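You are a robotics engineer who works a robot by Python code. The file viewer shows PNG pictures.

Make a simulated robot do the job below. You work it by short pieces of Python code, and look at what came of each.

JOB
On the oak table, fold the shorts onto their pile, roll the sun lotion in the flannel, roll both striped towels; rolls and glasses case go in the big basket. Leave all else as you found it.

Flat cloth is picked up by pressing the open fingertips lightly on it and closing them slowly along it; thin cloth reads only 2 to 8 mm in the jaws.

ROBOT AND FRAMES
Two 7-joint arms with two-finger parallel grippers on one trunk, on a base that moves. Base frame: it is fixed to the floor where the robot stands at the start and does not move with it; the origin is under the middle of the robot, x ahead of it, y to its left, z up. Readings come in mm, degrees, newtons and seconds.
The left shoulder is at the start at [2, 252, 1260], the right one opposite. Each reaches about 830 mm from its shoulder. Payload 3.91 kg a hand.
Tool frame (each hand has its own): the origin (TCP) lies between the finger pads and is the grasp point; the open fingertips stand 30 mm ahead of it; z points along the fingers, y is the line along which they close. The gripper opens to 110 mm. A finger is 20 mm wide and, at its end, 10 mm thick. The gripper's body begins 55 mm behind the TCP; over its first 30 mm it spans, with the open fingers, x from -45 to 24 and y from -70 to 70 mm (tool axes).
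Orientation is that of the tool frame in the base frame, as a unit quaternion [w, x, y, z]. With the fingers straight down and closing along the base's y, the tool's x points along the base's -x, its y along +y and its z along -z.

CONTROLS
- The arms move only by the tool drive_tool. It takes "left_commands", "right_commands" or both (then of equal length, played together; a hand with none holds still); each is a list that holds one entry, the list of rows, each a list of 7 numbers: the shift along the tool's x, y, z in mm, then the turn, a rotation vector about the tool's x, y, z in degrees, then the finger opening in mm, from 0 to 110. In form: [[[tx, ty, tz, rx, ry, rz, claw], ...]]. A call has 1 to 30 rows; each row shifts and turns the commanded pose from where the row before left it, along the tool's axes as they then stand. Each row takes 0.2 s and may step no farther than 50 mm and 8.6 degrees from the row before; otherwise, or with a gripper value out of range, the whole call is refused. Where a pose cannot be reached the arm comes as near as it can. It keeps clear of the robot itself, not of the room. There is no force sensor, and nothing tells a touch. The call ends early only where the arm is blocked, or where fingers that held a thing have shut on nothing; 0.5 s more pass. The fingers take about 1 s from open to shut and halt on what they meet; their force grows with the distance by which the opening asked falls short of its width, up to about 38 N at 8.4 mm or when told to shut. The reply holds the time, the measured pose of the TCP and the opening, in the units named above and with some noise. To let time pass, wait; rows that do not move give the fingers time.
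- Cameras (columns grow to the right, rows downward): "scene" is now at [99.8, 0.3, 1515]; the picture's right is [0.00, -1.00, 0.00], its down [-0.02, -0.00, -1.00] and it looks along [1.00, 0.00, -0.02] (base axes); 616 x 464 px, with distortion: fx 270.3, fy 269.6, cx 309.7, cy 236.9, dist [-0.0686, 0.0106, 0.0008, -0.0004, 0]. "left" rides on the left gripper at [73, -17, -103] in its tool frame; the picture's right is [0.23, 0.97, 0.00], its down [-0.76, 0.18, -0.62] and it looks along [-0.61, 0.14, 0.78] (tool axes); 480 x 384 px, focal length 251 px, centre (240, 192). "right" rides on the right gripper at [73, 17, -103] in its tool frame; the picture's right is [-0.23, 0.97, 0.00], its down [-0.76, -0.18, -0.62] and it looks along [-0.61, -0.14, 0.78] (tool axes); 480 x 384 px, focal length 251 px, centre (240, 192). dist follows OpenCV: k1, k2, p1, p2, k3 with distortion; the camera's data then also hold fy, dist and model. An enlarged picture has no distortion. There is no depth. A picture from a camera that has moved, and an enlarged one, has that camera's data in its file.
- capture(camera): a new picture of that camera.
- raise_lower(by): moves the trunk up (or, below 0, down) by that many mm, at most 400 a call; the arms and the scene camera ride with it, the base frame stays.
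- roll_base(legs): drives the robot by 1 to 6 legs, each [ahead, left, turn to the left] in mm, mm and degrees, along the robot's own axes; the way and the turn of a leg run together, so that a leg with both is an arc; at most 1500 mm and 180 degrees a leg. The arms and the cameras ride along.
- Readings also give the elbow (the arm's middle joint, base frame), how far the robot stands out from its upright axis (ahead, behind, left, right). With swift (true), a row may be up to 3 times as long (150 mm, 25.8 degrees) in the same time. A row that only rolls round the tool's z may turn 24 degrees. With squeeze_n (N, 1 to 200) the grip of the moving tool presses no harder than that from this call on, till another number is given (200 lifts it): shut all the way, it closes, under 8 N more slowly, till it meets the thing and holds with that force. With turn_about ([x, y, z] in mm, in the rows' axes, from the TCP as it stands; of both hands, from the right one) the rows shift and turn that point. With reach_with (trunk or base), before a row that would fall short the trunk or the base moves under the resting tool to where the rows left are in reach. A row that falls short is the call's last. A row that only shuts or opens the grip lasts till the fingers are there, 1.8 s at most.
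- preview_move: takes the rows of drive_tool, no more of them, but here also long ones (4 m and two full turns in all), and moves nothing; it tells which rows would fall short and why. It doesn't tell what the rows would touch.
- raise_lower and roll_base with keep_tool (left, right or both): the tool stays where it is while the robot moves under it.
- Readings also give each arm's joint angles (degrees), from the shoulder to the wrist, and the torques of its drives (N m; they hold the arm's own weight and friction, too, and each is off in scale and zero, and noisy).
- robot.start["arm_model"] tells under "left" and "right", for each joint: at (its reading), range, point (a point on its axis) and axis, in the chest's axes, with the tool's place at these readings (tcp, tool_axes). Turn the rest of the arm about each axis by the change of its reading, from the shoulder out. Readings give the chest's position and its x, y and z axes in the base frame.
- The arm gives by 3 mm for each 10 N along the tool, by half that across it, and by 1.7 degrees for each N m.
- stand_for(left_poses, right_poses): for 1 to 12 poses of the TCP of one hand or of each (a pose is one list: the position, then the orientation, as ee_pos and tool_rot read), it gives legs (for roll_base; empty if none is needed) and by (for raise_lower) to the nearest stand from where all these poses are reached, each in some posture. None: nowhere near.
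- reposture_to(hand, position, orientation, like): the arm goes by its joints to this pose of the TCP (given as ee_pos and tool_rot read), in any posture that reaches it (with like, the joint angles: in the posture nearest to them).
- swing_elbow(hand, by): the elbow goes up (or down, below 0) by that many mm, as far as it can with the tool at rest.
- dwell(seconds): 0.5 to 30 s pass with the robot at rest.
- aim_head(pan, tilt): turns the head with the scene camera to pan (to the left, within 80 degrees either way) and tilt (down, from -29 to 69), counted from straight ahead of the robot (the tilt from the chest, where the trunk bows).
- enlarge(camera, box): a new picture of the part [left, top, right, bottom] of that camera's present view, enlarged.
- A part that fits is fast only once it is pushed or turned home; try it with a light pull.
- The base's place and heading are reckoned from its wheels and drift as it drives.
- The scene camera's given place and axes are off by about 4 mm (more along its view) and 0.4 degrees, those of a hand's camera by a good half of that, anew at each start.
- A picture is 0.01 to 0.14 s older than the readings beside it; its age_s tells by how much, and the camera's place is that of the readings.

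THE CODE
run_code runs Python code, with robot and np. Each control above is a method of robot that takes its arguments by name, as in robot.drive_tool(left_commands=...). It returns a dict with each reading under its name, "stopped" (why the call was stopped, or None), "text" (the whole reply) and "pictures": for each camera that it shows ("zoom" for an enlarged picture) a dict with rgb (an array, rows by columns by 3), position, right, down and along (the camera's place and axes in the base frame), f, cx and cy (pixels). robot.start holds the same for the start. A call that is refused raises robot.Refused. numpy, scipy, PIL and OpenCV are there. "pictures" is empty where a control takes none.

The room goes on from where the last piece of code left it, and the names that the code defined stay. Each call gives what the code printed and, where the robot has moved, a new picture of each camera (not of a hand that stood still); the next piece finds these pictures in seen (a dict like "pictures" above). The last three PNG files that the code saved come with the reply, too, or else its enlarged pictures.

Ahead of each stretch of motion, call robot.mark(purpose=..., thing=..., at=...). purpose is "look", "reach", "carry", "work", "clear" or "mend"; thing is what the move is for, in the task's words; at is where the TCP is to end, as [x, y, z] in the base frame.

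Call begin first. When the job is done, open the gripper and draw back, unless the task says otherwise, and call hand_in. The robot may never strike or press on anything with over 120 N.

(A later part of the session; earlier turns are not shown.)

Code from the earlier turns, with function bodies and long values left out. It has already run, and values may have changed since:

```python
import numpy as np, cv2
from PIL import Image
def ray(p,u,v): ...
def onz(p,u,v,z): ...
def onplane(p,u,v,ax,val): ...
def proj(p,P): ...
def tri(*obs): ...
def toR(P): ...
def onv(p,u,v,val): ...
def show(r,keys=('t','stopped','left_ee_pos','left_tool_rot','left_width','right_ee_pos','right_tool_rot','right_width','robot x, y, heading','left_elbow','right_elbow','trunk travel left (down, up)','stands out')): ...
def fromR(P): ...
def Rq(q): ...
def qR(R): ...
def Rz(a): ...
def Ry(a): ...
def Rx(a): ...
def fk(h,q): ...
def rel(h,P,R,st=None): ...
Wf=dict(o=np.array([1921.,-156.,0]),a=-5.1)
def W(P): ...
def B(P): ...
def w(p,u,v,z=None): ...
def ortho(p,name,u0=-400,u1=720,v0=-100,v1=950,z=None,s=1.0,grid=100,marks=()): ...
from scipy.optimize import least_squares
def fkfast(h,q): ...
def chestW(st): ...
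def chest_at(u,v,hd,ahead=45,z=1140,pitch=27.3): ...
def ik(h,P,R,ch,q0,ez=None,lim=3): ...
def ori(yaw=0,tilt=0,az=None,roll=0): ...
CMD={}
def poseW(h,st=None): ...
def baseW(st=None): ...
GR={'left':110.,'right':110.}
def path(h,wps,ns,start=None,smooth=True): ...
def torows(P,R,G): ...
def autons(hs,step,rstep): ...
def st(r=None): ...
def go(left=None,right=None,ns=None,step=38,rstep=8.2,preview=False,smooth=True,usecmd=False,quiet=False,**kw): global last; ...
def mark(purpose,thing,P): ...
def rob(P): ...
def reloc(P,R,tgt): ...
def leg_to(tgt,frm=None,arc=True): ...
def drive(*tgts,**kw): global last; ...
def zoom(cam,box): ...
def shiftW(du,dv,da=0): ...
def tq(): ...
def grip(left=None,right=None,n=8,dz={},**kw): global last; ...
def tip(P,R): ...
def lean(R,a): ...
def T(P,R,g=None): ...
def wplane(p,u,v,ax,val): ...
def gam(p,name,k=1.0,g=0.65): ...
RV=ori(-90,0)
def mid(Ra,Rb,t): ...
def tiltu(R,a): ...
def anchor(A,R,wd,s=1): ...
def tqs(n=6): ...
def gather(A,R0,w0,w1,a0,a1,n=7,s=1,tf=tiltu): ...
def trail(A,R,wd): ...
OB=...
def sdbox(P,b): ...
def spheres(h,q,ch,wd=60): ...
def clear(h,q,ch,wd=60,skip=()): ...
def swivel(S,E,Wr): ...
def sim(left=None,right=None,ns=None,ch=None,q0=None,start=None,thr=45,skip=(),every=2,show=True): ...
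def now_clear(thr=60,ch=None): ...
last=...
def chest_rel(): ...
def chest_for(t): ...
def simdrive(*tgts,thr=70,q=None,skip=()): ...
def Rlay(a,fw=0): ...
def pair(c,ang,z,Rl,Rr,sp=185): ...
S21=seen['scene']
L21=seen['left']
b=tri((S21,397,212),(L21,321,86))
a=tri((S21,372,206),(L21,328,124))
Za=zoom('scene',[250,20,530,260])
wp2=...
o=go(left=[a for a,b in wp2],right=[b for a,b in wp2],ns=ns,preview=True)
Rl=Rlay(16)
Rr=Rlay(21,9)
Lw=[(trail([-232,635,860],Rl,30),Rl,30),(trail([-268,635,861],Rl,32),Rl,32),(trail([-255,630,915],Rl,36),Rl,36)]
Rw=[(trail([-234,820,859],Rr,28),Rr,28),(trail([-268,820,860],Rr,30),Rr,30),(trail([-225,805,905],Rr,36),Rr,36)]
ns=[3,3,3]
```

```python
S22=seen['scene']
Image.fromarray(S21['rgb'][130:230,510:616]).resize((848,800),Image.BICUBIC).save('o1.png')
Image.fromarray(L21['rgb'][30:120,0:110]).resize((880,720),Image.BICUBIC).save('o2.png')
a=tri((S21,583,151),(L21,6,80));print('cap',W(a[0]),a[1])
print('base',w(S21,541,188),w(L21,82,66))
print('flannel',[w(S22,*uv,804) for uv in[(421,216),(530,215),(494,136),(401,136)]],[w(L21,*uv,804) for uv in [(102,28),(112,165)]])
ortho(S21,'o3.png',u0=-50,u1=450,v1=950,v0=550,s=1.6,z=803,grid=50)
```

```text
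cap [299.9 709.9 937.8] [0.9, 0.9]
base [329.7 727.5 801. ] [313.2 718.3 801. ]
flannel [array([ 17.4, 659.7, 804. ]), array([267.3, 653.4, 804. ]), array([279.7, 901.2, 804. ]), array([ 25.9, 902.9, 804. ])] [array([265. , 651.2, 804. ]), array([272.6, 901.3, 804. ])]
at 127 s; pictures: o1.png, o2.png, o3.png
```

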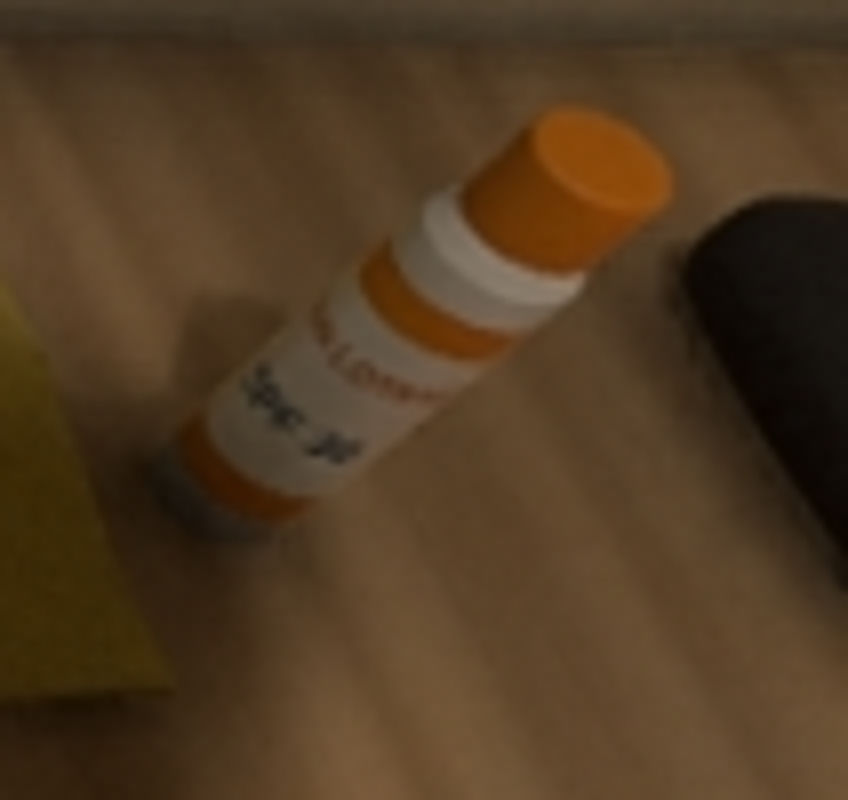

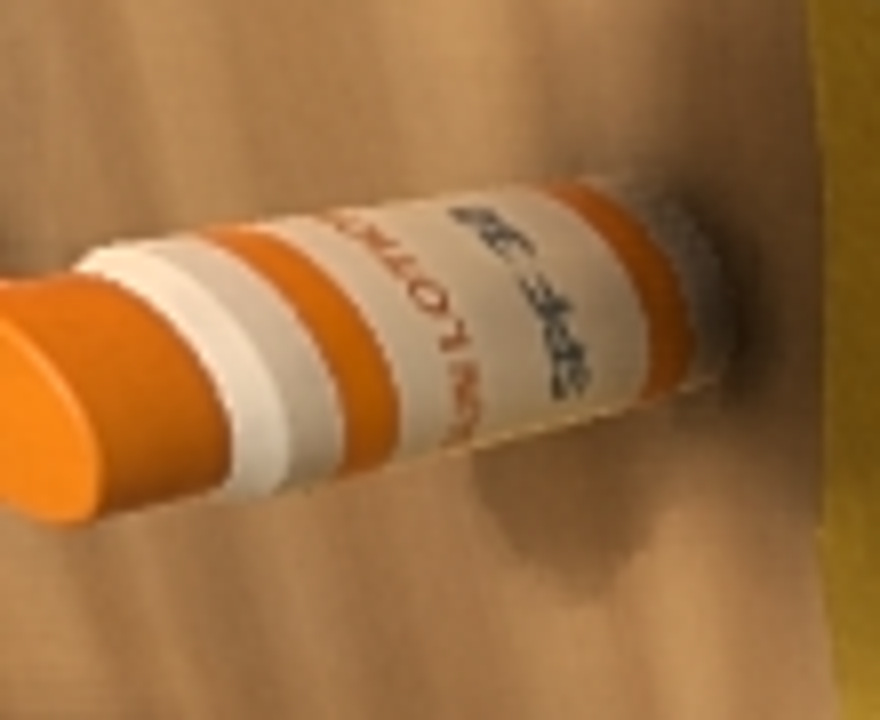

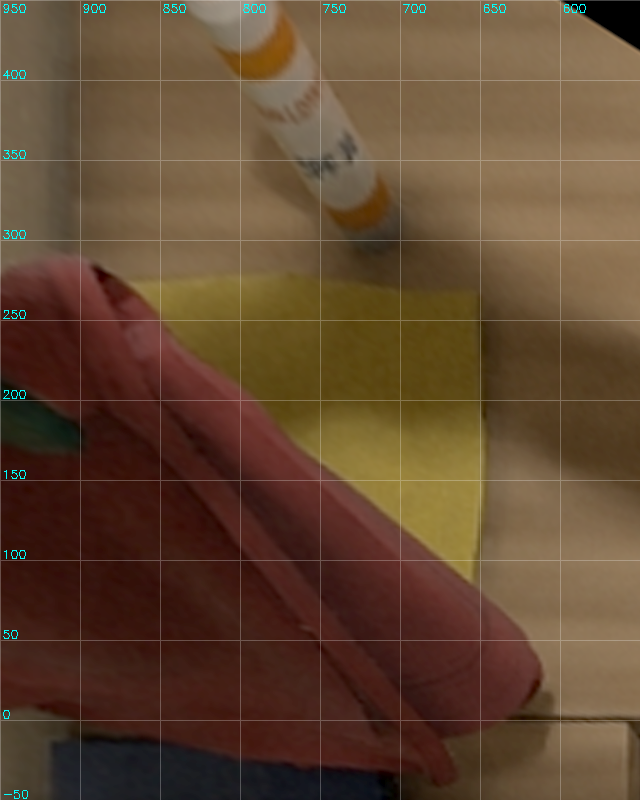

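```python
OB['lotion']=[292,332,698,738,800,938];OB['pile']=[-300,-20,575,905,800,875]
RF=Rlay(0,8)
Lw=[([-310,560,965],Rlay(5),50),([-390,490,965],Rlay(0),60)]
Rw=[([-60,760,945],Rlay(10,9),70),T([146,688,850],RF,110)]
def safe(res_thr=12,**k):
    pass
def run(left=None,right=None,ns=None,skip=('table','wing'),minc=12,usecmd=False,**kw):
    hs={h:v for h,v in(('left',left),('right',right)) if v};ns=ns or autons(hs,38,8.2);ch=chestW(last);ok=True
    for h,wps in hs.items():
        q=np.array(last[h+'_joint angles']);P,R,G=path(h,wps,ns);worst={};c0=clear(h,q,ch,GR[h],skip)
        for i in range(1,len(P)):
            q,e,E,Wr=ik(h,P[i],R[i],ch,q,lim=1)
            for n,(d,part) in clear(h,q,ch,G[i],skip).items():
                if d<worst.get(n,(1e9,))[0]: worst[n]=(round(d),part,i)
        print(' sim',h,{n:v for n,v in worst.items() if v[0]<45})
        if any(v[0]<min(minc,c0[n][0]-2) for n,v in worst.items()): ok=False
    o=go(left=left,right=right,ns=ns,preview=True,usecmd=usecmd)
    if not ok or 'every row' not in o['text']: print('NOT RUN');return None
    return go(left=left,right=right,ns=ns,usecmd=usecmd,**kw)
mark('reach','flannel',[146,685,835])
r=run(left=Lw+[(None,)],right=Rw+[T([146,688,806],RF,110)],ns=[5,6,3]);tq()
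```

```text
sim left {'shelf': (34, 'fore', 1), 'towels': (43, 'fore', 1), 'teapot': (32, 'elbow', 9)}
 sim right {'bracket': (44, 'body', 1)}
[5, 6, 3] left hand would fall short: row 11 (row 11: joint 4 at its end (1 is at the shoulder); short by 5.0 mm and 1.0 degrees; the last pose is in reach with the trunk moved by 50.0 mm; with reach_with the robot looks for a place from which the rows are in reach)
NOT RUN
[12.21, 2.3, 9.87, -4.39, -0.23, -0.34, 0.27] [20.56, -1.24, 7.3, 1.44, 0.32, -0.22, 0.08]
at 127 s; pictures: scene
```

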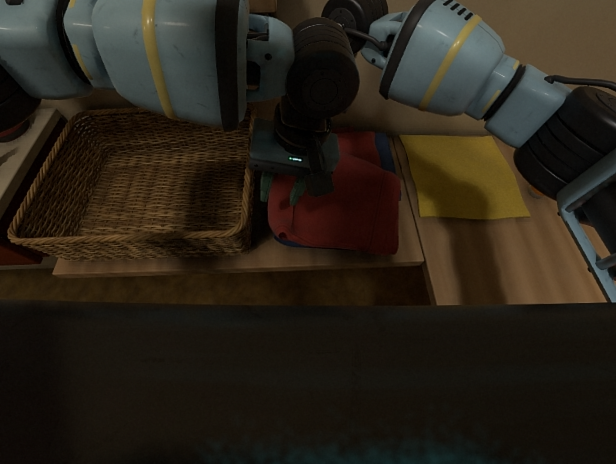

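```python
Lw=[([-305,580,965],Rlay(8),50),([-365,535,965],Rlay(0),60)]
r=run(left=Lw+[(None,)],right=Rw+[T([146,688,806],RF,110)],ns=[5,6,3]);tq()
```

```text
sim left {'shelf': (31, 'fore', 1), 'towels': (41, 'fore', 1), 'teapot': (32, 'elbow', 11)}
 sim right {'bracket': (44, 'body', 1)}
[5, 6, 3] every row is in reach
left err [ 0.8 -0.3  0.5] 0.1
right err [-0.  -0.2 -0.1] 0.4
 left: p[-364.2  534.7  965.5] z[-0.0, 0.0, -1.0] y[-1.0, 0.0, 0.0] w 59.7 elbow[-671.8  535.8 1180.1] q[129, 41, -96, 135, 97, -85, 96]
 right: p[146.  683.6 835.6] z[-0.0, 0.14, -0.99] y[-1.0, 0.01, 0.0] w 109.9 elbow[ 304.6  396.1 1078. ] q[100, 63, -85, 102, -105, 74, -142]
 t 130.4 base [-238.3  186.4   87.6] chest z 1138.7 stopped None
[8.91, 0.26, 8.64, -3.47, -0.06, -0.06, 0.33] [12.63, 3.09, 7.5, 1.38, 0.07, -0.11, 0.13]
at 130 s; pictures: scene, right, left
```

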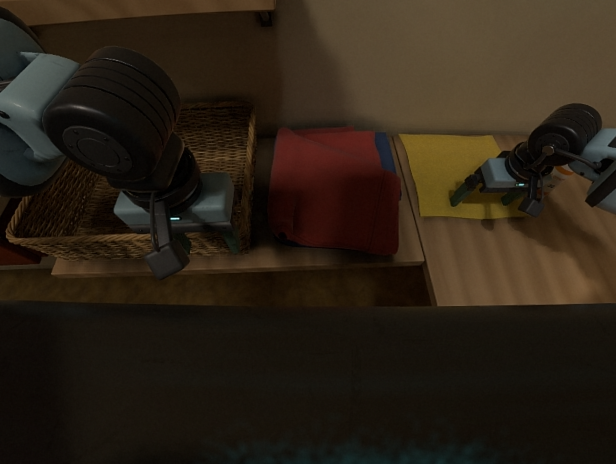

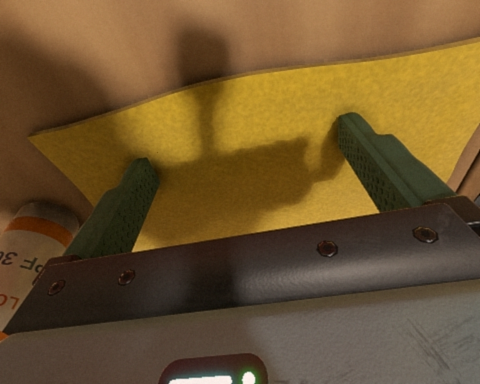

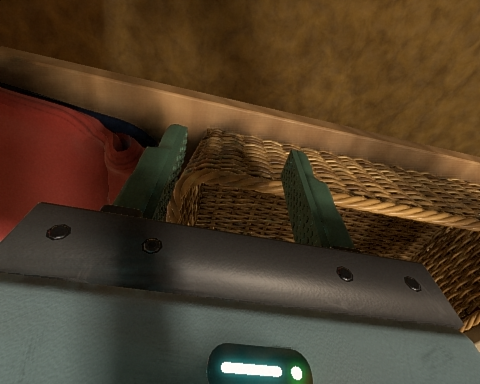

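```python
Za=zoom('scene',[250,110,420,270]);gam(Za,'o1.png',1.3,0.6)
mark('work','flannel',[146,585,833])
r=go(right=[T([146,688,803.3],RF)],ns=[2]);tq()
e=poseW('right')[0][2]-CMD['right'][0][2]
z=803.3 if e>0.6 else 802.3
r=go(right=[T([146,683,z],RF),T([146,588,z],RF)],ns=[1,6],usecmd=True);tq()
```

```text
right err [-0.3  0.5  1.8] 0.4
 left: p[-364.2  534.5  965.6] z[-0.0, 0.0, -1.0] y[-1.0, 0.0, 0.0] w 59.7 elbow[-670.9  535.7 1179.9] q[129, 41, -96, 135, 97, -85, 96]
 right: p[145.7 684.3 834.8] z[0.0, 0.13, -0.99] y[-1.0, -0.0, -0.0] w 109.9 elbow[ 303.   398.7 1076.9] q[100, 62, -86, 101, -105, 75, -142]
 t 131.2 base [-238.3  186.4   87.6] chest z 1138.7 stopped None
[8.99, 0.7, 8.31, -3.36, -0.14, 0.0, 0.4] [12.05, 3.29, 7.06, 1.33, 0.13, 0.03, 0.04]
right err [-0.2  0.3  1.8] 0.3
 left: p[-364.3  534.5  965.6] z[-0.0, 0.0, -1.0] y[-1.0, -0.0, 0.0] w 59.7 elbow[-672.   535.7 1179.9] q[129, 41, -96, 135, 97, -85, 96]
 right: p[145.8 584.1 834.8] z[0.0, 0.14, -0.99] y[-1.0, -0.0, -0.0] w 109.9 elbow[ 334.8  324.5 1091. ] q[95, 76, -86, 122, -110, 73, -134]
 t 133.0 base [-238.3  186.3   87.6] chest z 1138.7 stopped None
[9.15, 0.72, 9.31, -3.63, -0.13, -0.16, 0.28] [7.04, 3.85, 5.99, 1.21, 0.23, 0.21, 0.03]
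at 133 s; pictures: scene, right, o1.png
```

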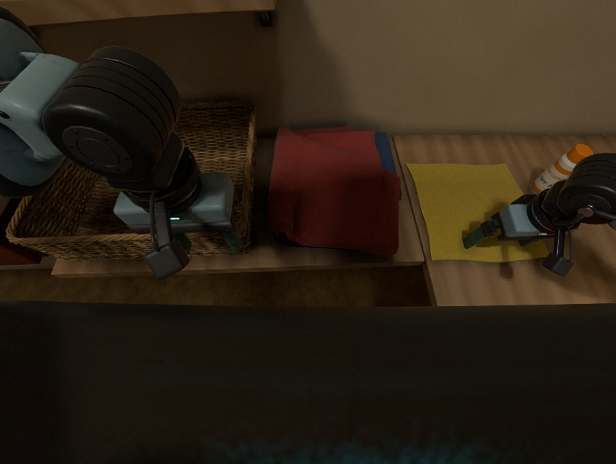

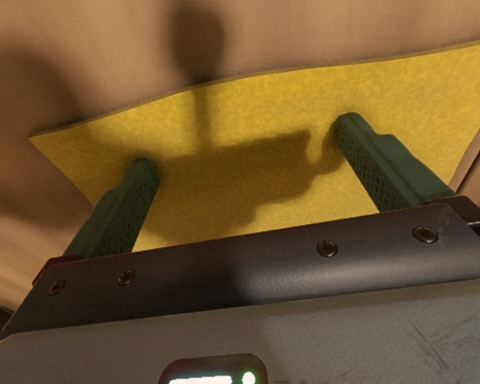

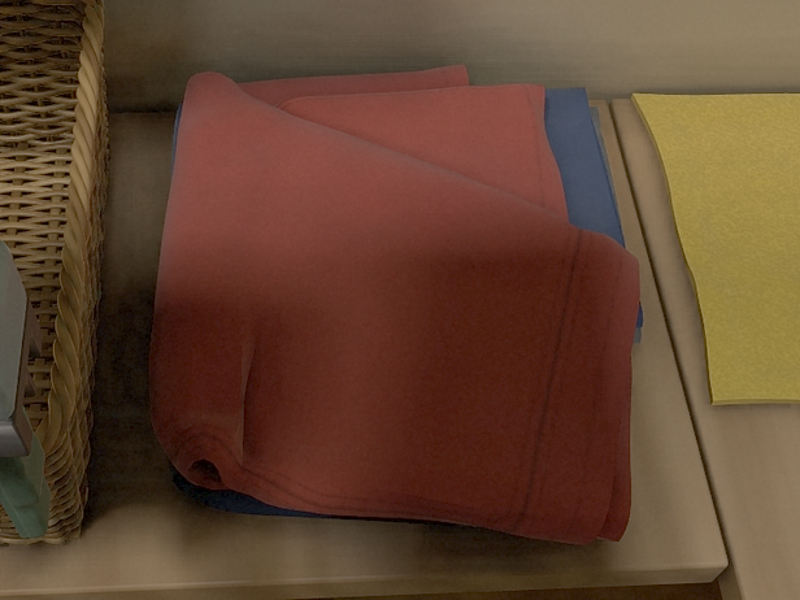

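```python
RB=Rlay(0,70)
mark('reach','sun lotion',[312,707,886])
r=run(right=[([160,580,880],Rlay(0,18),100),([270,590,912],Rlay(0,50),85),([312,645,908],RB,80)],ns=[2,5,4],usecmd=True)
```

```text
sim right {}
[2, 5, 4] every row is in reach
right err [-0.2  1.5  1.1] 0.5
 left: p[-364.3  534.8  965.6] z[-0.0, 0.0, -1.0] y[-1.0, 0.0, 0.0] w 59.7 elbow[-672.1  535.6 1181.9] q[129, 41, -97, 135, 97, -85, 96]
 right: p[311.8 646.5 909.1] z[-0.0, 0.94, -0.34] y[-1.0, -0.01, -0.01] w 80.9 elbow[ 334.2  172.8 1060.1] q[155, 108, -147, 112, -165, 11, -120]
 t 135.9 base [-238.3  186.4   87.6] chest z 1140.2 stopped None
at 136 s; pictures: scene, right
```

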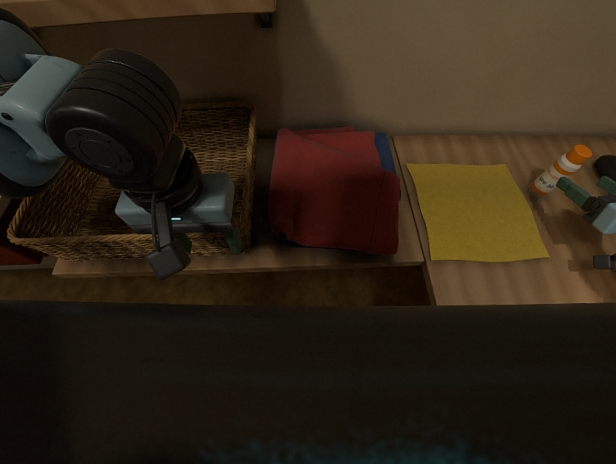

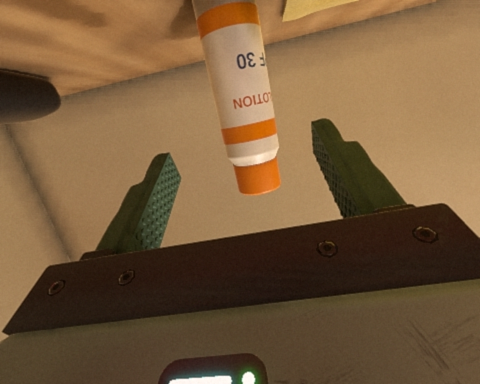

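```python
S23=seen['scene'];R23=seen['right']
Za=zoom('right',[130,0,380,200]);Zb=zoom('scene',[510,130,616,210])
def fitcyl(obs,c0=(312,718,19)):
    def f(x):
        o_=[]
        for p,u,v in obs:
            o,d=ray(p,u,v);o=W(o);d=Rz(Wf['a']).T@d;n=np.array([-d[1],d[0]]);n/=np.linalg.norm(n)
            o_.append(abs((np.array(x[:2])-o[:2])@n)-x[2])
        return o_
    s=least_squares(f,c0);return s.x,s.fun
```

```text
at 136 s; pictures: 188_zoom.png, 189_zoom.png
```

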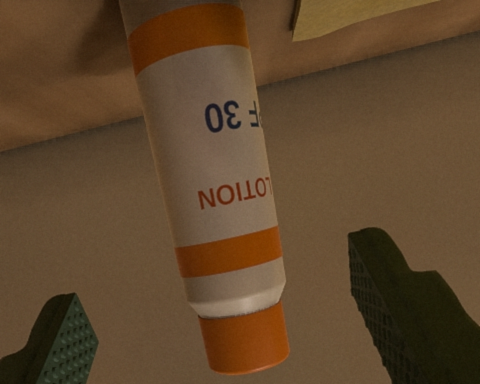

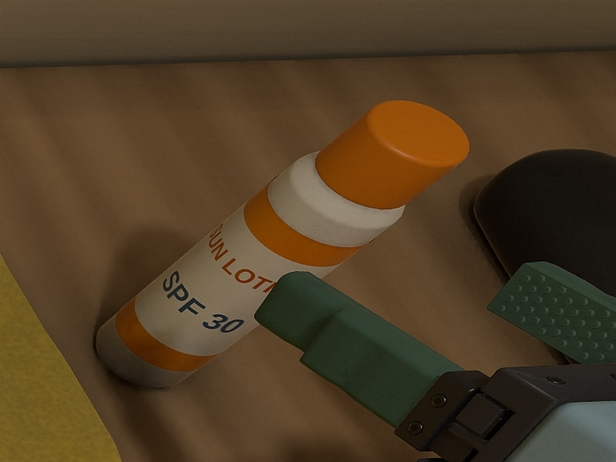

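```python
c,res=fitcyl([(Za,134,75),(Za,250,48),(Za,176,250),(Za,279,226),(Zb,244,206),(Zb,118,313),(Zb,213,357),(Zb,364,246)]);print(c,res)
o,d=ray(Zb,418,133);o=W(o);d=Rz(Wf['a']).T@d;t=((c[:2]-o[:2])@d[:2])/(d[:2]@d[:2]);print('top',o+d*t)
o,d=ray(Zb,360,185);o=W(o);d=Rz(Wf['a']).T@d;t=((c[:2]-o[:2])@d[:2])/(d[:2]@d[:2]);print('shoulder',o+d*t)
BC=np.array([c[0],c[1],882.]);Pg=BC-12*RB[:,2];print(Pg)
r=run(right=[(Pg,RB,70)],ns=[4])
```

```text
[306.4 712.5  19.7] [ 0.5  0.2 -0.   0.2 -0.3 -0.1 -0.6  0.1]
top [306.5 712.3 938.3]
shoulder [307.3 711.  913.6]
[306.4 701.2 886.1]
 sim right {'lotion': (39, 'body', 4)}
[4] right hand would fall short: row 1, 2, 3, 4 (row 1: joint 3, 5 at its end (1 is at the shoulder); short by 12.0 mm and 0.0 degrees; another posture of the arm reaches the last pose; with reach_with the robot looks for a place from which the rows are in reach)
NOT RUN
at 136 s; pictures: scene
```

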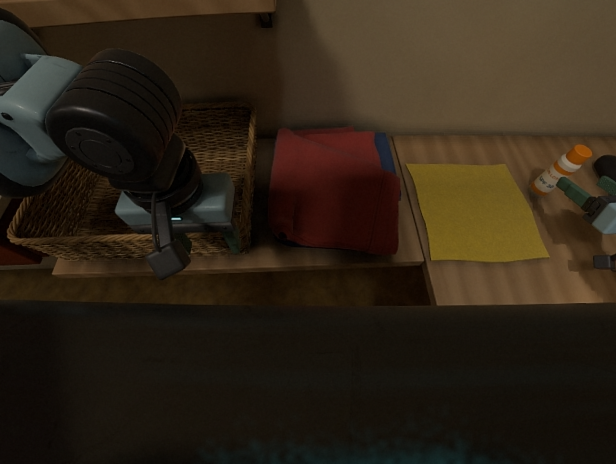

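```python
ch=chestW(last)
for ez in (1020,980,950):
    print(ez,*ik('right',poseW('right')[0],RB,ch,[60,80,-50,112,-130,20,-130],ez=ez));print('  ',*ik('right',Pg,RB,ch,[60,80,-50,112,-130,20,-130],ez=ez))
r=robot.swing_elbow(hand='right',by=-85);last=r;st()
o=go(right=[(Pg,RB,70)],ns=[4],preview=True)
```

```text
1020 [ 152.   106.9 -144.   112.2 -161.    10.5 -123.1] 3.7117955043562585 [ 335.3  172.3 1065.6] [314.2 467.6 978.4]
   [  10.7   71.1    1.3  103.1 -155.9   13.1 -133.2] 0.006802624252060917 [ 329.   222.6 1019.7] [306.3 522.7 951.2]
980 [ 152.   106.9 -144.   112.3 -161.    10.5 -123.1] 3.717506010161575 [ 335.2  172.2 1065.4] [314.2 467.5 978.4]
   [  12.1   63.1    6.9  103.1 -136.1   18.  -160.2] 0.006632634173016047 [312.  215.5 980.9] [306.3 522.7 951.2]
950 [ 152.   107.  -144.   112.3 -161.    10.5 -123.1] 3.7240964081702157 [ 335.2  172.  1065.3] [314.2 467.4 978.4]
   [  13.3   59.     9.4  103.1 -131.    21.2 -169. ] 0.10507053871902934 [301.4 214.3 961.8] [306.1 522.7 951.1]
 left: p[-364.2  534.8  965.5] z[-0.0, 0.0, -1.0] y[-1.0, 0.0, 0.0] w 59.7 elbow[-670.9  535.9 1180.9] q[129, 41, -97, 135, 97, -85, 96]
 right: p[311.9 646.2 909.1] z[-0.0, 0.94, -0.34] y[-1.0, -0.0, -0.0] w 80.9 elbow[ 334.4  171.7 1060. ] q[155, 108, -146, 112, -165, 11, -120]
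 t 136.4 base [-238.3  186.4   87.6] chest z 1140.2 stopped None
[4] right hand would fall short: row 1, 2, 3, 4 (row 1: joint 3, 5 at its end (1 is at the shoulder); short by 12.0 mm and 0.0 degrees; another posture of the arm reaches the last pose; with reach_with the robot looks for a place from which the rows are in reach)
at 136 s; pictures: scene
```

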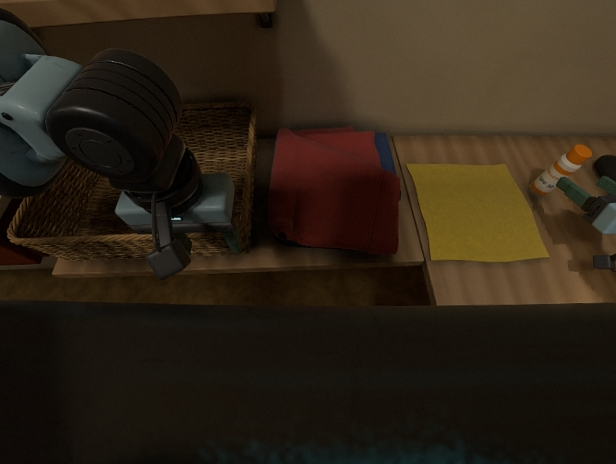

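```python
for dn in (28,35,45):
    Rg_=Rlay(0,90-dn);P_=BC-12*Rg_[:,2]
    print(dn);o=go(right=[(P_-45*Rg_[:,2],Rg_,75),(P_,Rg_,70)],ns=[4,3],preview=True)
    Rl_=Rlay(0,-dn);Pl=np.array([170,690,824.])-12*Rl_[:,2]
    print('  lay',*ik('right',Pl,Rl_,ch,[120,50,-95,70,-100,100,-140],ez=1220))
```

```text
28
[4, 3] right hand would fall short: row 7 (row 7: joint 3, 5 at its end (1 is at the shoulder); short by 17.0 mm and 0.0 degrees; another posture of the arm reaches the last pose; with reach_with the robot looks for a place from which the rows are in reach)
  lay [ 124.9   35.6 -134.7   61.1  -56.2   86.6 -169. ] 0.6519865314387756 [ 203.2  513.7 1147.5] [ 169.5  784.2 1002.7]
35
[4, 3] every row is in reach
  lay [ 113.4   35.3 -113.8   51.3  -69.2  102.  -169. ] 1.8121053653759194 [ 196.7  516.6 1099.3] [169.  804.1 990.5]
45
[4, 3] every row is in reach
  lay [ 107.8   31.6 -105.    43.   -75.2  112.  -169. ] 15.687967473248902 [ 176.9  524.8 1074. ] [163.8 817.1 976. ]
at 136 s; pictures: scene
```

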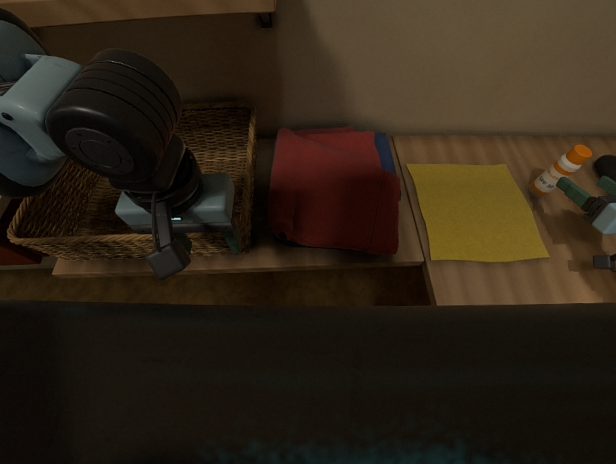

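```python
print('flannel',[w(S23,*uv,804) for uv in[(431,260),(549,257),(505,164),(407,164)]])
R45=Rlay(0,45);Pg=BC-16*R45[:,2]
r=run(right=[(Pg-45*R45[:,2],R45,72),(Pg,R45,66)],ns=[4,3],skip=('table','wing','lotion'))
if r:
    mark('work','sun lotion',Pg)
    r=grip(right=0,n=1,squeeze_n=10)
```

```text
flannel [array([ 12.9, 558. , 804. ]), array([264. , 551.9, 804. ]), array([268.7, 802. , 804. ]), array([ 19.6, 806.3, 804. ])]
 sim right {}
[4, 3] every row is in reach
right err [-0.   0.2  0.3] 0.4
 left: p[-364.2  534.6  965.6] z[-0.0, 0.0, -1.0] y[-1.0, 0.0, 0.0] w 59.7 elbow[-670.9  535.9 1180.9] q[129, 41, -97, 135, 97, -85, 96]
 right: p[306.3 701.3 893.6] z[-0.01, 0.7, -0.71] y[-1.0, -0.0, 0.01] w 65.0 elbow[ 346.2  276.5 1123. ] q[122, 86, -113, 102, -112, 30, -154]
 t 138.4 base [-238.3  186.4   87.6] chest z 1139.4 stopped None
 left: p[-364.2  534.8  965.5] z[-0.0, 0.0, -1.0] y[-1.0, 0.0, 0.0] w 59.7 elbow[-672.1  535.8 1181.1] q[129, 41, -97, 135, 97, -85, 96]
 right: p[306.3 701.5 893.7] z[-0.01, 0.71, -0.71] y[-1.0, -0.0, 0.01] w 38.6 elbow[ 346.2  276.5 1123. ] q[122, 86, -113, 102, -112, 30, -154]
 t 140.6 base [-238.3  186.4   87.6] chest z 1139.4 stopped None
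at 141 s; pictures: scene, right
```

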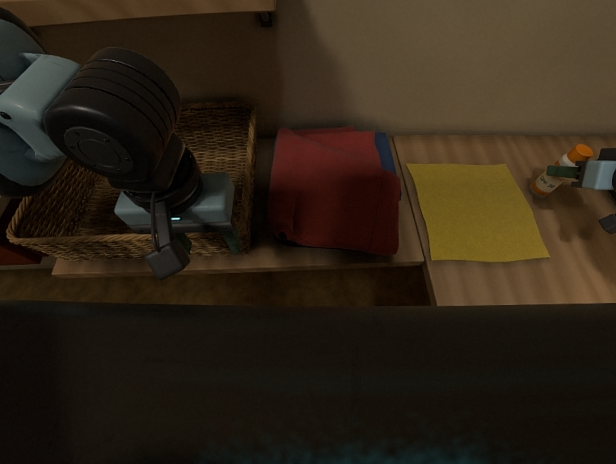

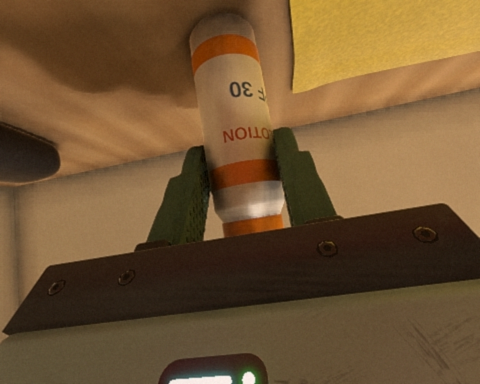

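```python
OB.pop('lotion')
Rend=R45@Rz(180)
def Pb(P,R,d=16): return np.array(P,float)-d*R[:,2]
wp=[(Pb([300,705,915],R45),R45@Rz(12)),(Pb([225,680,925],R45),R45@Rz(96)),(Pb([150,667,865],R45),R45@Rz(176)),(Pb([143,667,826],R45),Rend)]
mark('carry','sun lotion',wp[-1][0])
r=run(right=wp,ns=[2,11,10,3]);tq()
```

```text
sim right {}
[2, 11, 10, 3] every row is in reach
right err [0.6 1.  2.3] 0.7
 left: p[-364.3  534.3  965.7] z[-0.0, 0.0, -1.0] y[-1.0, 0.0, 0.0] w 59.7 elbow[-671.   535.8 1181. ] q[129, 41, -96, 135, 97, -85, 96]
 right: p[143.6 656.7 839.6] z[0.0, 0.71, -0.7] y[1.0, 0.0, 0.01] w 38.6 elbow[ 337.1  320.7 1103.2] q[108, 78, -112, 125, -160, 46, 79]
 t 146.2 base [-238.3  186.3   87.5] chest z 1139.0 stopped None
[8.5, 1.0, 8.63, -3.73, -0.19, 0.05, 0.22] [4.64, 0.19, 4.64, 2.4, 0.34, -0.37, 0.18]
at 146 s; pictures: scene, right
```

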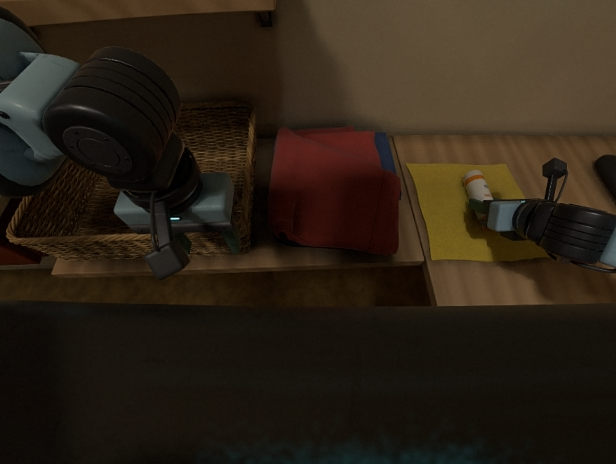

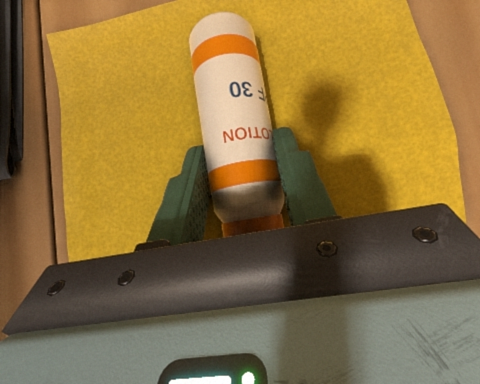

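```python
R24=seen['right']
print('edge',[w(R24,*uv,804) for uv in[(408,0),(432,70),(456,130),(460,180),(464,220)]])
def Rf_(a,fw=6): return Rx(fw)@tiltu(RV,a)
AF=np.array([232,680,805.])
Rp=Rf_(-2)
mark('reach','flannel',anchor(AF,Rp,50,-1))
p0,R0=CMD['right']
wp=[(p0+[0,0,2],R0,58),(p0+[0,-8,48],Rx(-10)@R0,58),(anchor(AF+[-25,-5,60],Rp,50,-1),Rf_(-2,14),52),(anchor(AF+[0,0,14],Rp,50,-1),Rp,50),(anchor(AF,Rp,50,-1),Rp,50)]
r=run(right=wp,ns=[2,2,3,3,2],usecmd=True,squeeze_n=200);tq()
```

```text
edge [array([263.9, 757.2, 804. ]), array([266. , 708.1, 804. ]), array([269.5, 668.8, 804. ]), array([264.3, 639.9, 804. ]), array([260.7, 617.5, 804. ])]
 sim right {}
[2, 2, 3, 3, 2] every row is in reach
right err [-0.2  0.1  0.1] 0.1
 left: p[-364.2  534.6  965.5] z[-0.0, 0.0, -1.0] y[-1.0, 0.0, 0.0] w 59.7 elbow[-671.   535.8 1181. ] q[129, 41, -97, 135, 97, -85, 96]
 right: p[257.8 677.  834. ] z[-0.03, 0.1, -0.99] y[1.0, 0.0, -0.03] w 50.5 elbow[ 320.7  371.4 1125.1] q[119, 69, -112, 89, -89, 64, 17]
 t 149.2 base [-238.3  186.4   87.6] chest z 1140.0 stopped None
[8.8, 0.83, 8.78, -3.44, -0.17, -0.07, 0.15] [12.09, -0.59, 7.28, 0.21, 0.1, -0.12, 0.17]
at 149 s; pictures: scene, right
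```

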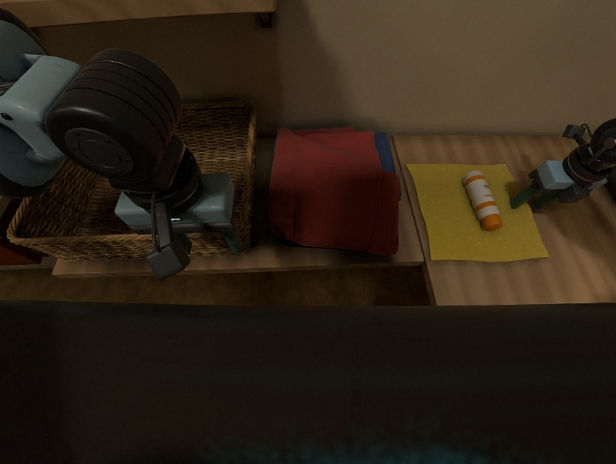

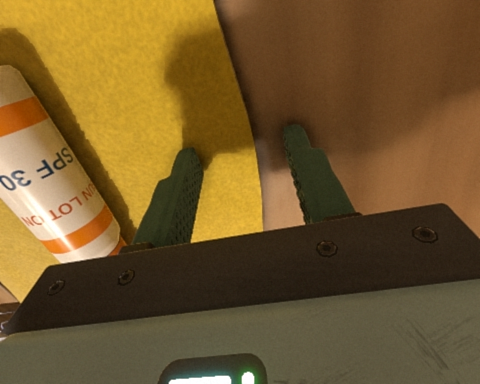

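```python
AF[2]=802.3
r=go(right=[(anchor(AF,Rp,50,-1),Rp,50)],ns=[1],usecmd=True,quiet=True)
e=poseW('right')[0][2]-CMD['right'][0][2];print('give',e)
if e<0.8: AF[2]-=1.5
mark('work','flannel',AF+[3,0,30])
r=go(right=gather(AF,None,50,7,-2,-6,n=6,s=-1,tf=lambda R,a:Rf_(a)),ns=[1]*7,usecmd=True);tq()
```

```text
give 1.7502260551783593
right err [0.3 0.1 1.5] 0.5
 left: p[-364.4  534.2  965.6] z[-0.0, 0.0, -1.0] y[-1.0, 0.0, 0.0] w 59.7 elbow[-672.1  535.9 1181. ] q[129, 41, -97, 135, 97, -85, 96]
 right: p[238.9 677.  833.1] z[-0.1, 0.11, -0.99] y[1.0, 0.01, -0.1] w 7.8 elbow[ 320.2  372.4 1123.1] q[118, 69, -110, 90, -86, 63, 16]
 t 156.3 base [-238.3  186.4   87.6] chest z 1140.0 stopped None
[9.02, 0.45, 8.44, -3.17, -0.05, -0.06, 0.22] [10.08, -1.39, 6.3, 0.42, 0.36, -0.14, 0.12]
at 156 s; pictures: scene, right
```

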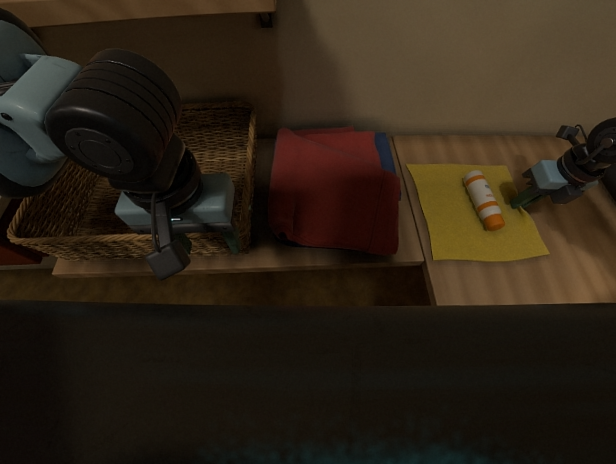

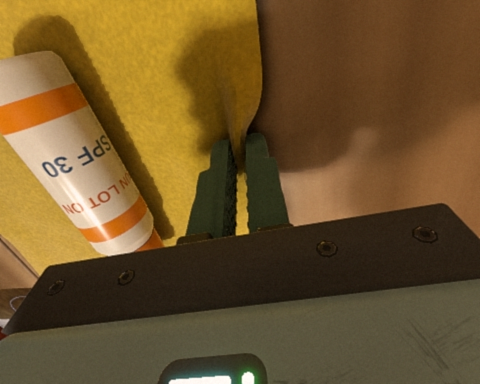

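```python
S25=seen['scene'];print('bottle',w(S25,473,176,824),w(S25,493,224,824))
def TA(A,R,wd=8,s=-1): return (anchor(A,R,wd,s),R,None)
wp=[TA([226,680,828],Rf_(-4)),TA([203,680,862],Rf_(2)),TA([168,680,873],Rf_(8))]
r=run(right=wp,ns=[2,3,3],usecmd=True)
Za=zoom('scene',[400,130,580,280]);gam(Za,'o1.png',1.3,0.6)
```

```text
bottle [154.4 748.6 824. ] [153.8 622.2 824. ]
 sim right {}
[2, 3, 3] every row is in reach
right err [ 0.1  0.1 -1. ] 0.2
 left: p[-364.2  534.5  965.5] z[-0.0, 0.0, -1.0] y[-1.0, 0.0, 0.0] w 59.7 elbow[-672.1  535.9 1181. ] q[129, 41, -96, 135, 97, -85, 96]
 right: p[167.9 676.9 902.1] z[0.14, 0.1, -0.98] y[0.99, -0.01, 0.14] w 3.8 elbow[ 304.6  403.2 1154. ] q[128, 62, -111, 105, -98, 78, 41]
 t 158.4 base [-238.4  186.4   87.6] chest z 1139.0 stopped None
at 158 s; pictures: scene, right, o1.png
```

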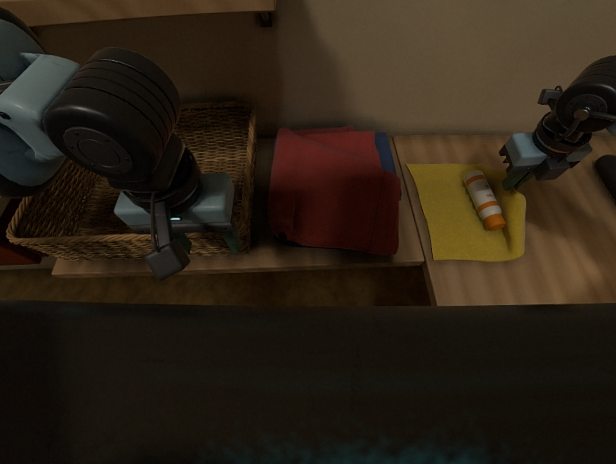

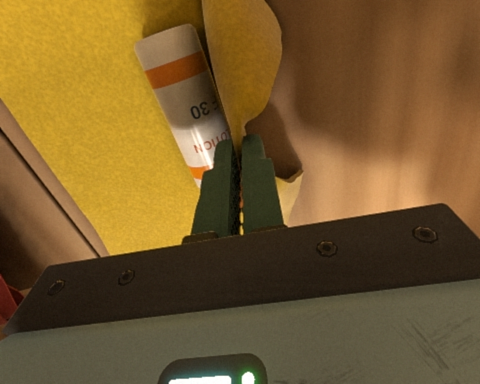

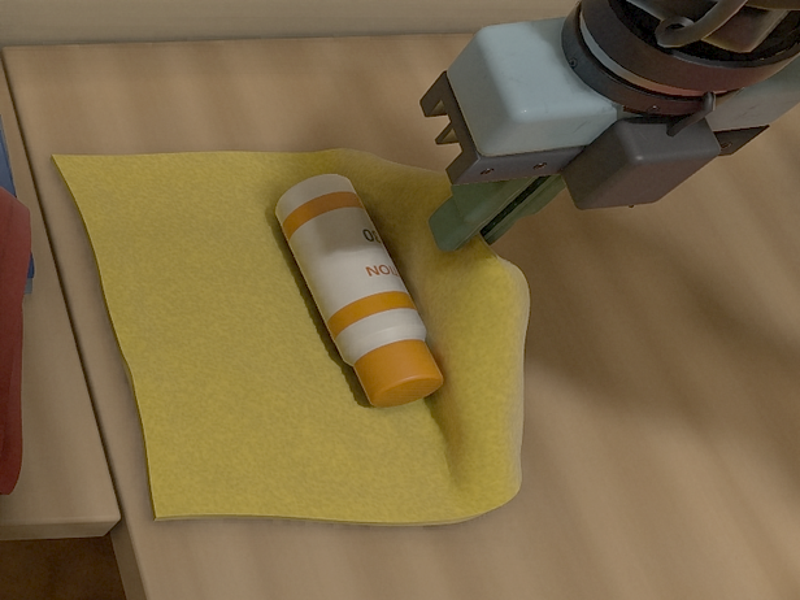

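```python
wp=[TA([140,680,869],Rf_(22),4),TA([115,680,855],Rf_(36),4),TA([98,680,836],Rf_(46),4)]
r=run(right=wp,ns=[3,3,3])
Za=zoom('scene',[390,130,570,280]);gam(Za,'o1.png',1.3,0.6)
```

```text
sim right {'pile': (6, 'body', 9)}
[3, 3, 3] every row is in reach
NOT RUN
at 159 s; pictures: scene, o1.png
```

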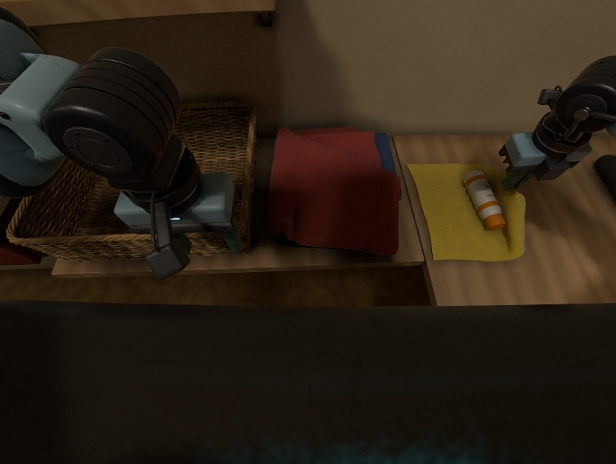

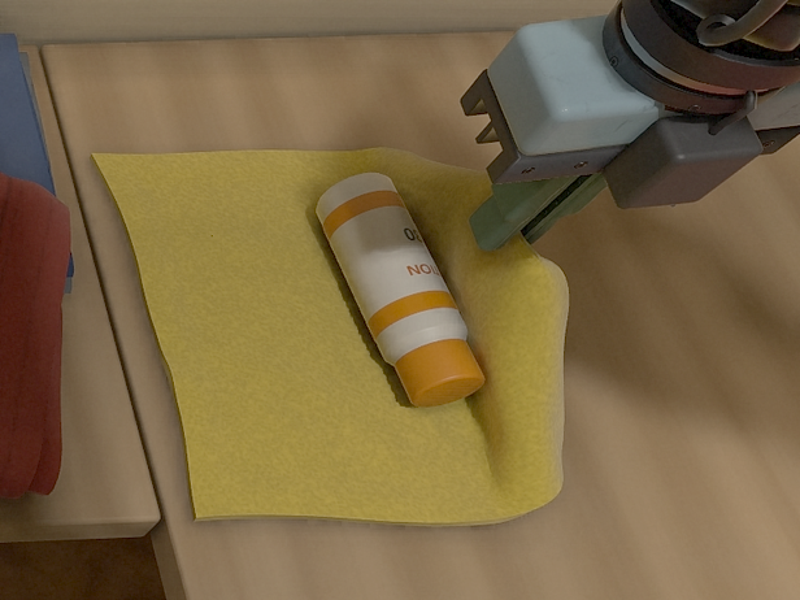

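```python
wp=[TA([140,680,869],Rf_(20),4),TA([117,680,856],Rf_(31),4),TA([102,680,840],Rf_(38),4)]
r=run(right=wp,ns=[3,3,3])
Za=zoom('scene',[390,130,570,280]);gam(Za,'o1.png',1.3,0.6)
```

```text
sim right {'pile': (26, 'body', 9)}
[3, 3, 3] every row is in reach
right err [-0.3  0.1  0.2] 0.3
 left: p[-364.2  534.5  965.5] z[-0.0, 0.0, -1.0] y[-1.0, 0.0, 0.0] w 59.7 elbow[-672.1  535.9 1181. ] q[129, 41, -96, 135, 97, -85, 96]
 right: p[ 84.8 677.5 864.9] z[0.61, 0.09, -0.79] y[0.79, -0.06, 0.61] w 3.8 elbow[ 203.4  513.6 1149.1] q[124, 36, -119, 104, -111, 97, 70]
 t 160.9 base [-238.4  186.4   87.6] chest z 1138.8 stopped None
at 161 s; pictures: scene, right, o1.png
```

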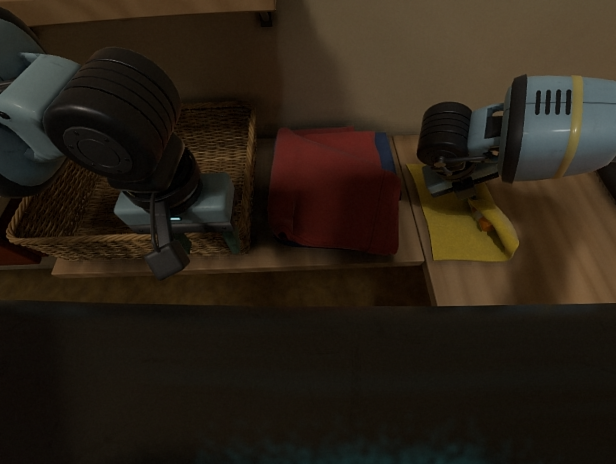

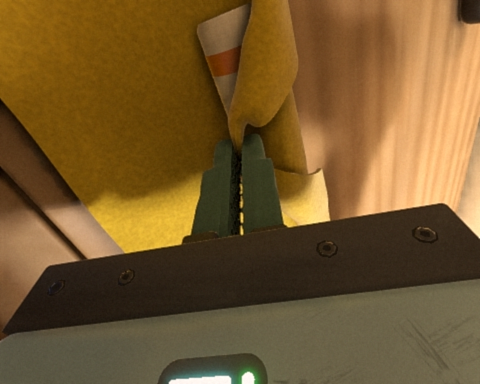

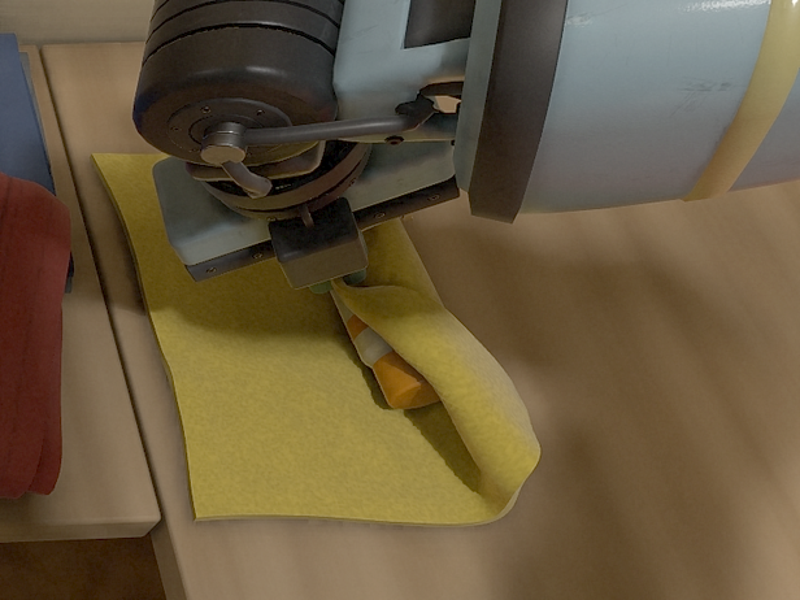

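```python
p0,R0=poseW('right')
Rp=Rf_(0,6)
wp=[(p0+[-3,0,-3],Rf_(34),24),(p0+[-14,0,8],Rf_(28),30),(p0+[0,-25,60],Rf_(14),45),([195,575,925],Rp,60)]
mark('mend','flannel corner',[200,575,850])
r=run(right=wp,ns=[2,2,3,4],minc=8)
Za=zoom('scene',[390,130,570,280]);gam(Za,'o1.png',1.3,0.6)
```

```text
sim right {'pile': (23, 'body', 3)}
[2, 2, 3, 4] every row is in reach
right err [-0.1 -1.1  0.6] 0.2
 left: p[-364.3  534.4  965.5] z[-0.0, 0.0, -1.0] y[-1.0, -0.0, 0.0] w 59.7 elbow[-672.   536.  1182.1] q[129, 41, -97, 135, 96, -85, 96]
 right: p[194.9 573.9 925.6] z[-0.0, 0.1, -0.99] y[1.0, -0.0, -0.0] w 59.7 elbow[ 345.3  285.4 1135.8] q[130, 84, -106, 122, -94, 81, 35]
 t 163.5 base [-238.3  186.3   87.6] chest z 1140.7 stopped None
at 163 s; pictures: scene, right, o1.png
```

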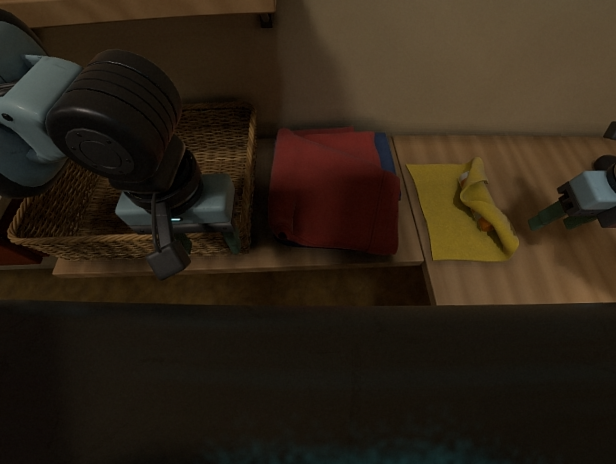

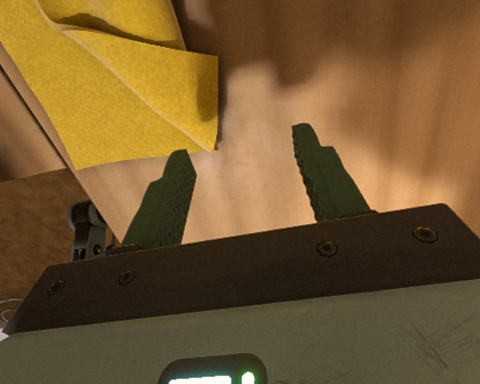

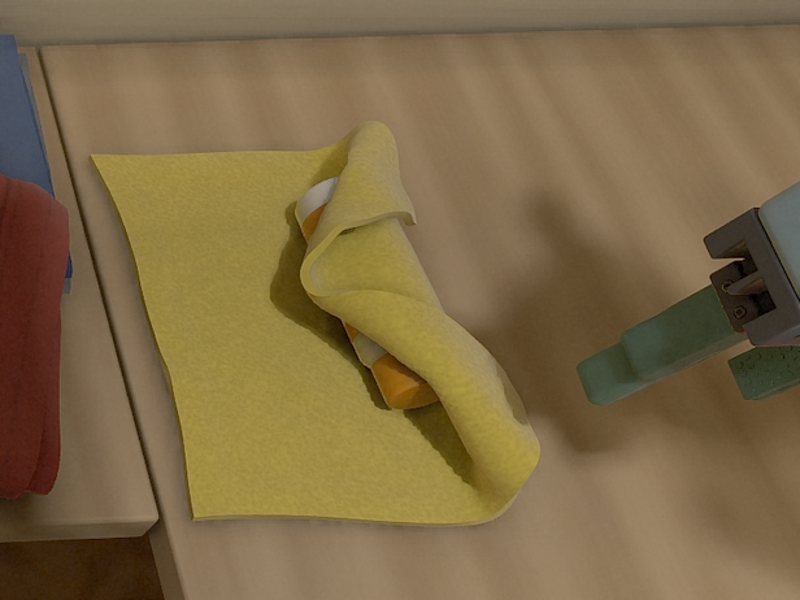

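```python
S26=seen['scene'];R26=seen['right']
Zb=zoom('right',[20,0,260,192]);gam(Zb,'o2.png',1.8,0.8)
Zc=zoom('scene',[440,145,550,265]);gam(Zc,'o1.png',2,0.6)
def epi(p1,uv,p2,zs): return [(z,W(onz(p1,*uv,z)).round().tolist(),proj(p2,onz(p1,*uv,z))[0].round().tolist()) for z in zs]
print(epi(R26,(218,57),Zc,(805,815,825,835,845)))
print(epi(R26,(215,150),Zc,(805,815,825,835,845)))
print(epi(R26,(52,25),Zc,(825,835,845,855,865)))
print(Zc['rgb'].shape)
```

```text
[(805, [185.0, 623.0, 805.0], [323.0, 320.0]), (815, [186.0, 624.0, 815.0], [336.0, 310.0]), (825, [188.0, 624.0, 825.0], [350.0, 300.0]), (835, [189.0, 625.0, 835.0], [364.0, 290.0]), (845, [190.0, 625.0, 845.0], [379.0, 279.0])]
[(805, [160.0, 546.0, 805.0], [333.0, 449.0]), (815, [163.0, 550.0, 815.0], [347.0, 434.0]), (825, [165.0, 554.0, 825.0], [361.0, 419.0]), (835, [167.0, 558.0, 835.0], [376.0, 404.0]), (845, [169.0, 562.0, 845.0], [391.0, 388.0])]
[(825, [78.0, 670.0, 825.0], [129.0, 238.0]), (835, [85.0, 669.0, 835.0], [149.0, 230.0]), (845, [91.0, 667.0, 845.0], [171.0, 222.0]), (855, [98.0, 665.0, 855.0], [193.0, 213.0]), (865, [104.0, 664.0, 865.0], [216.0, 204.0])]
(462, 616, 3)
at 163 s; pictures: o2.png, o1.png
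```

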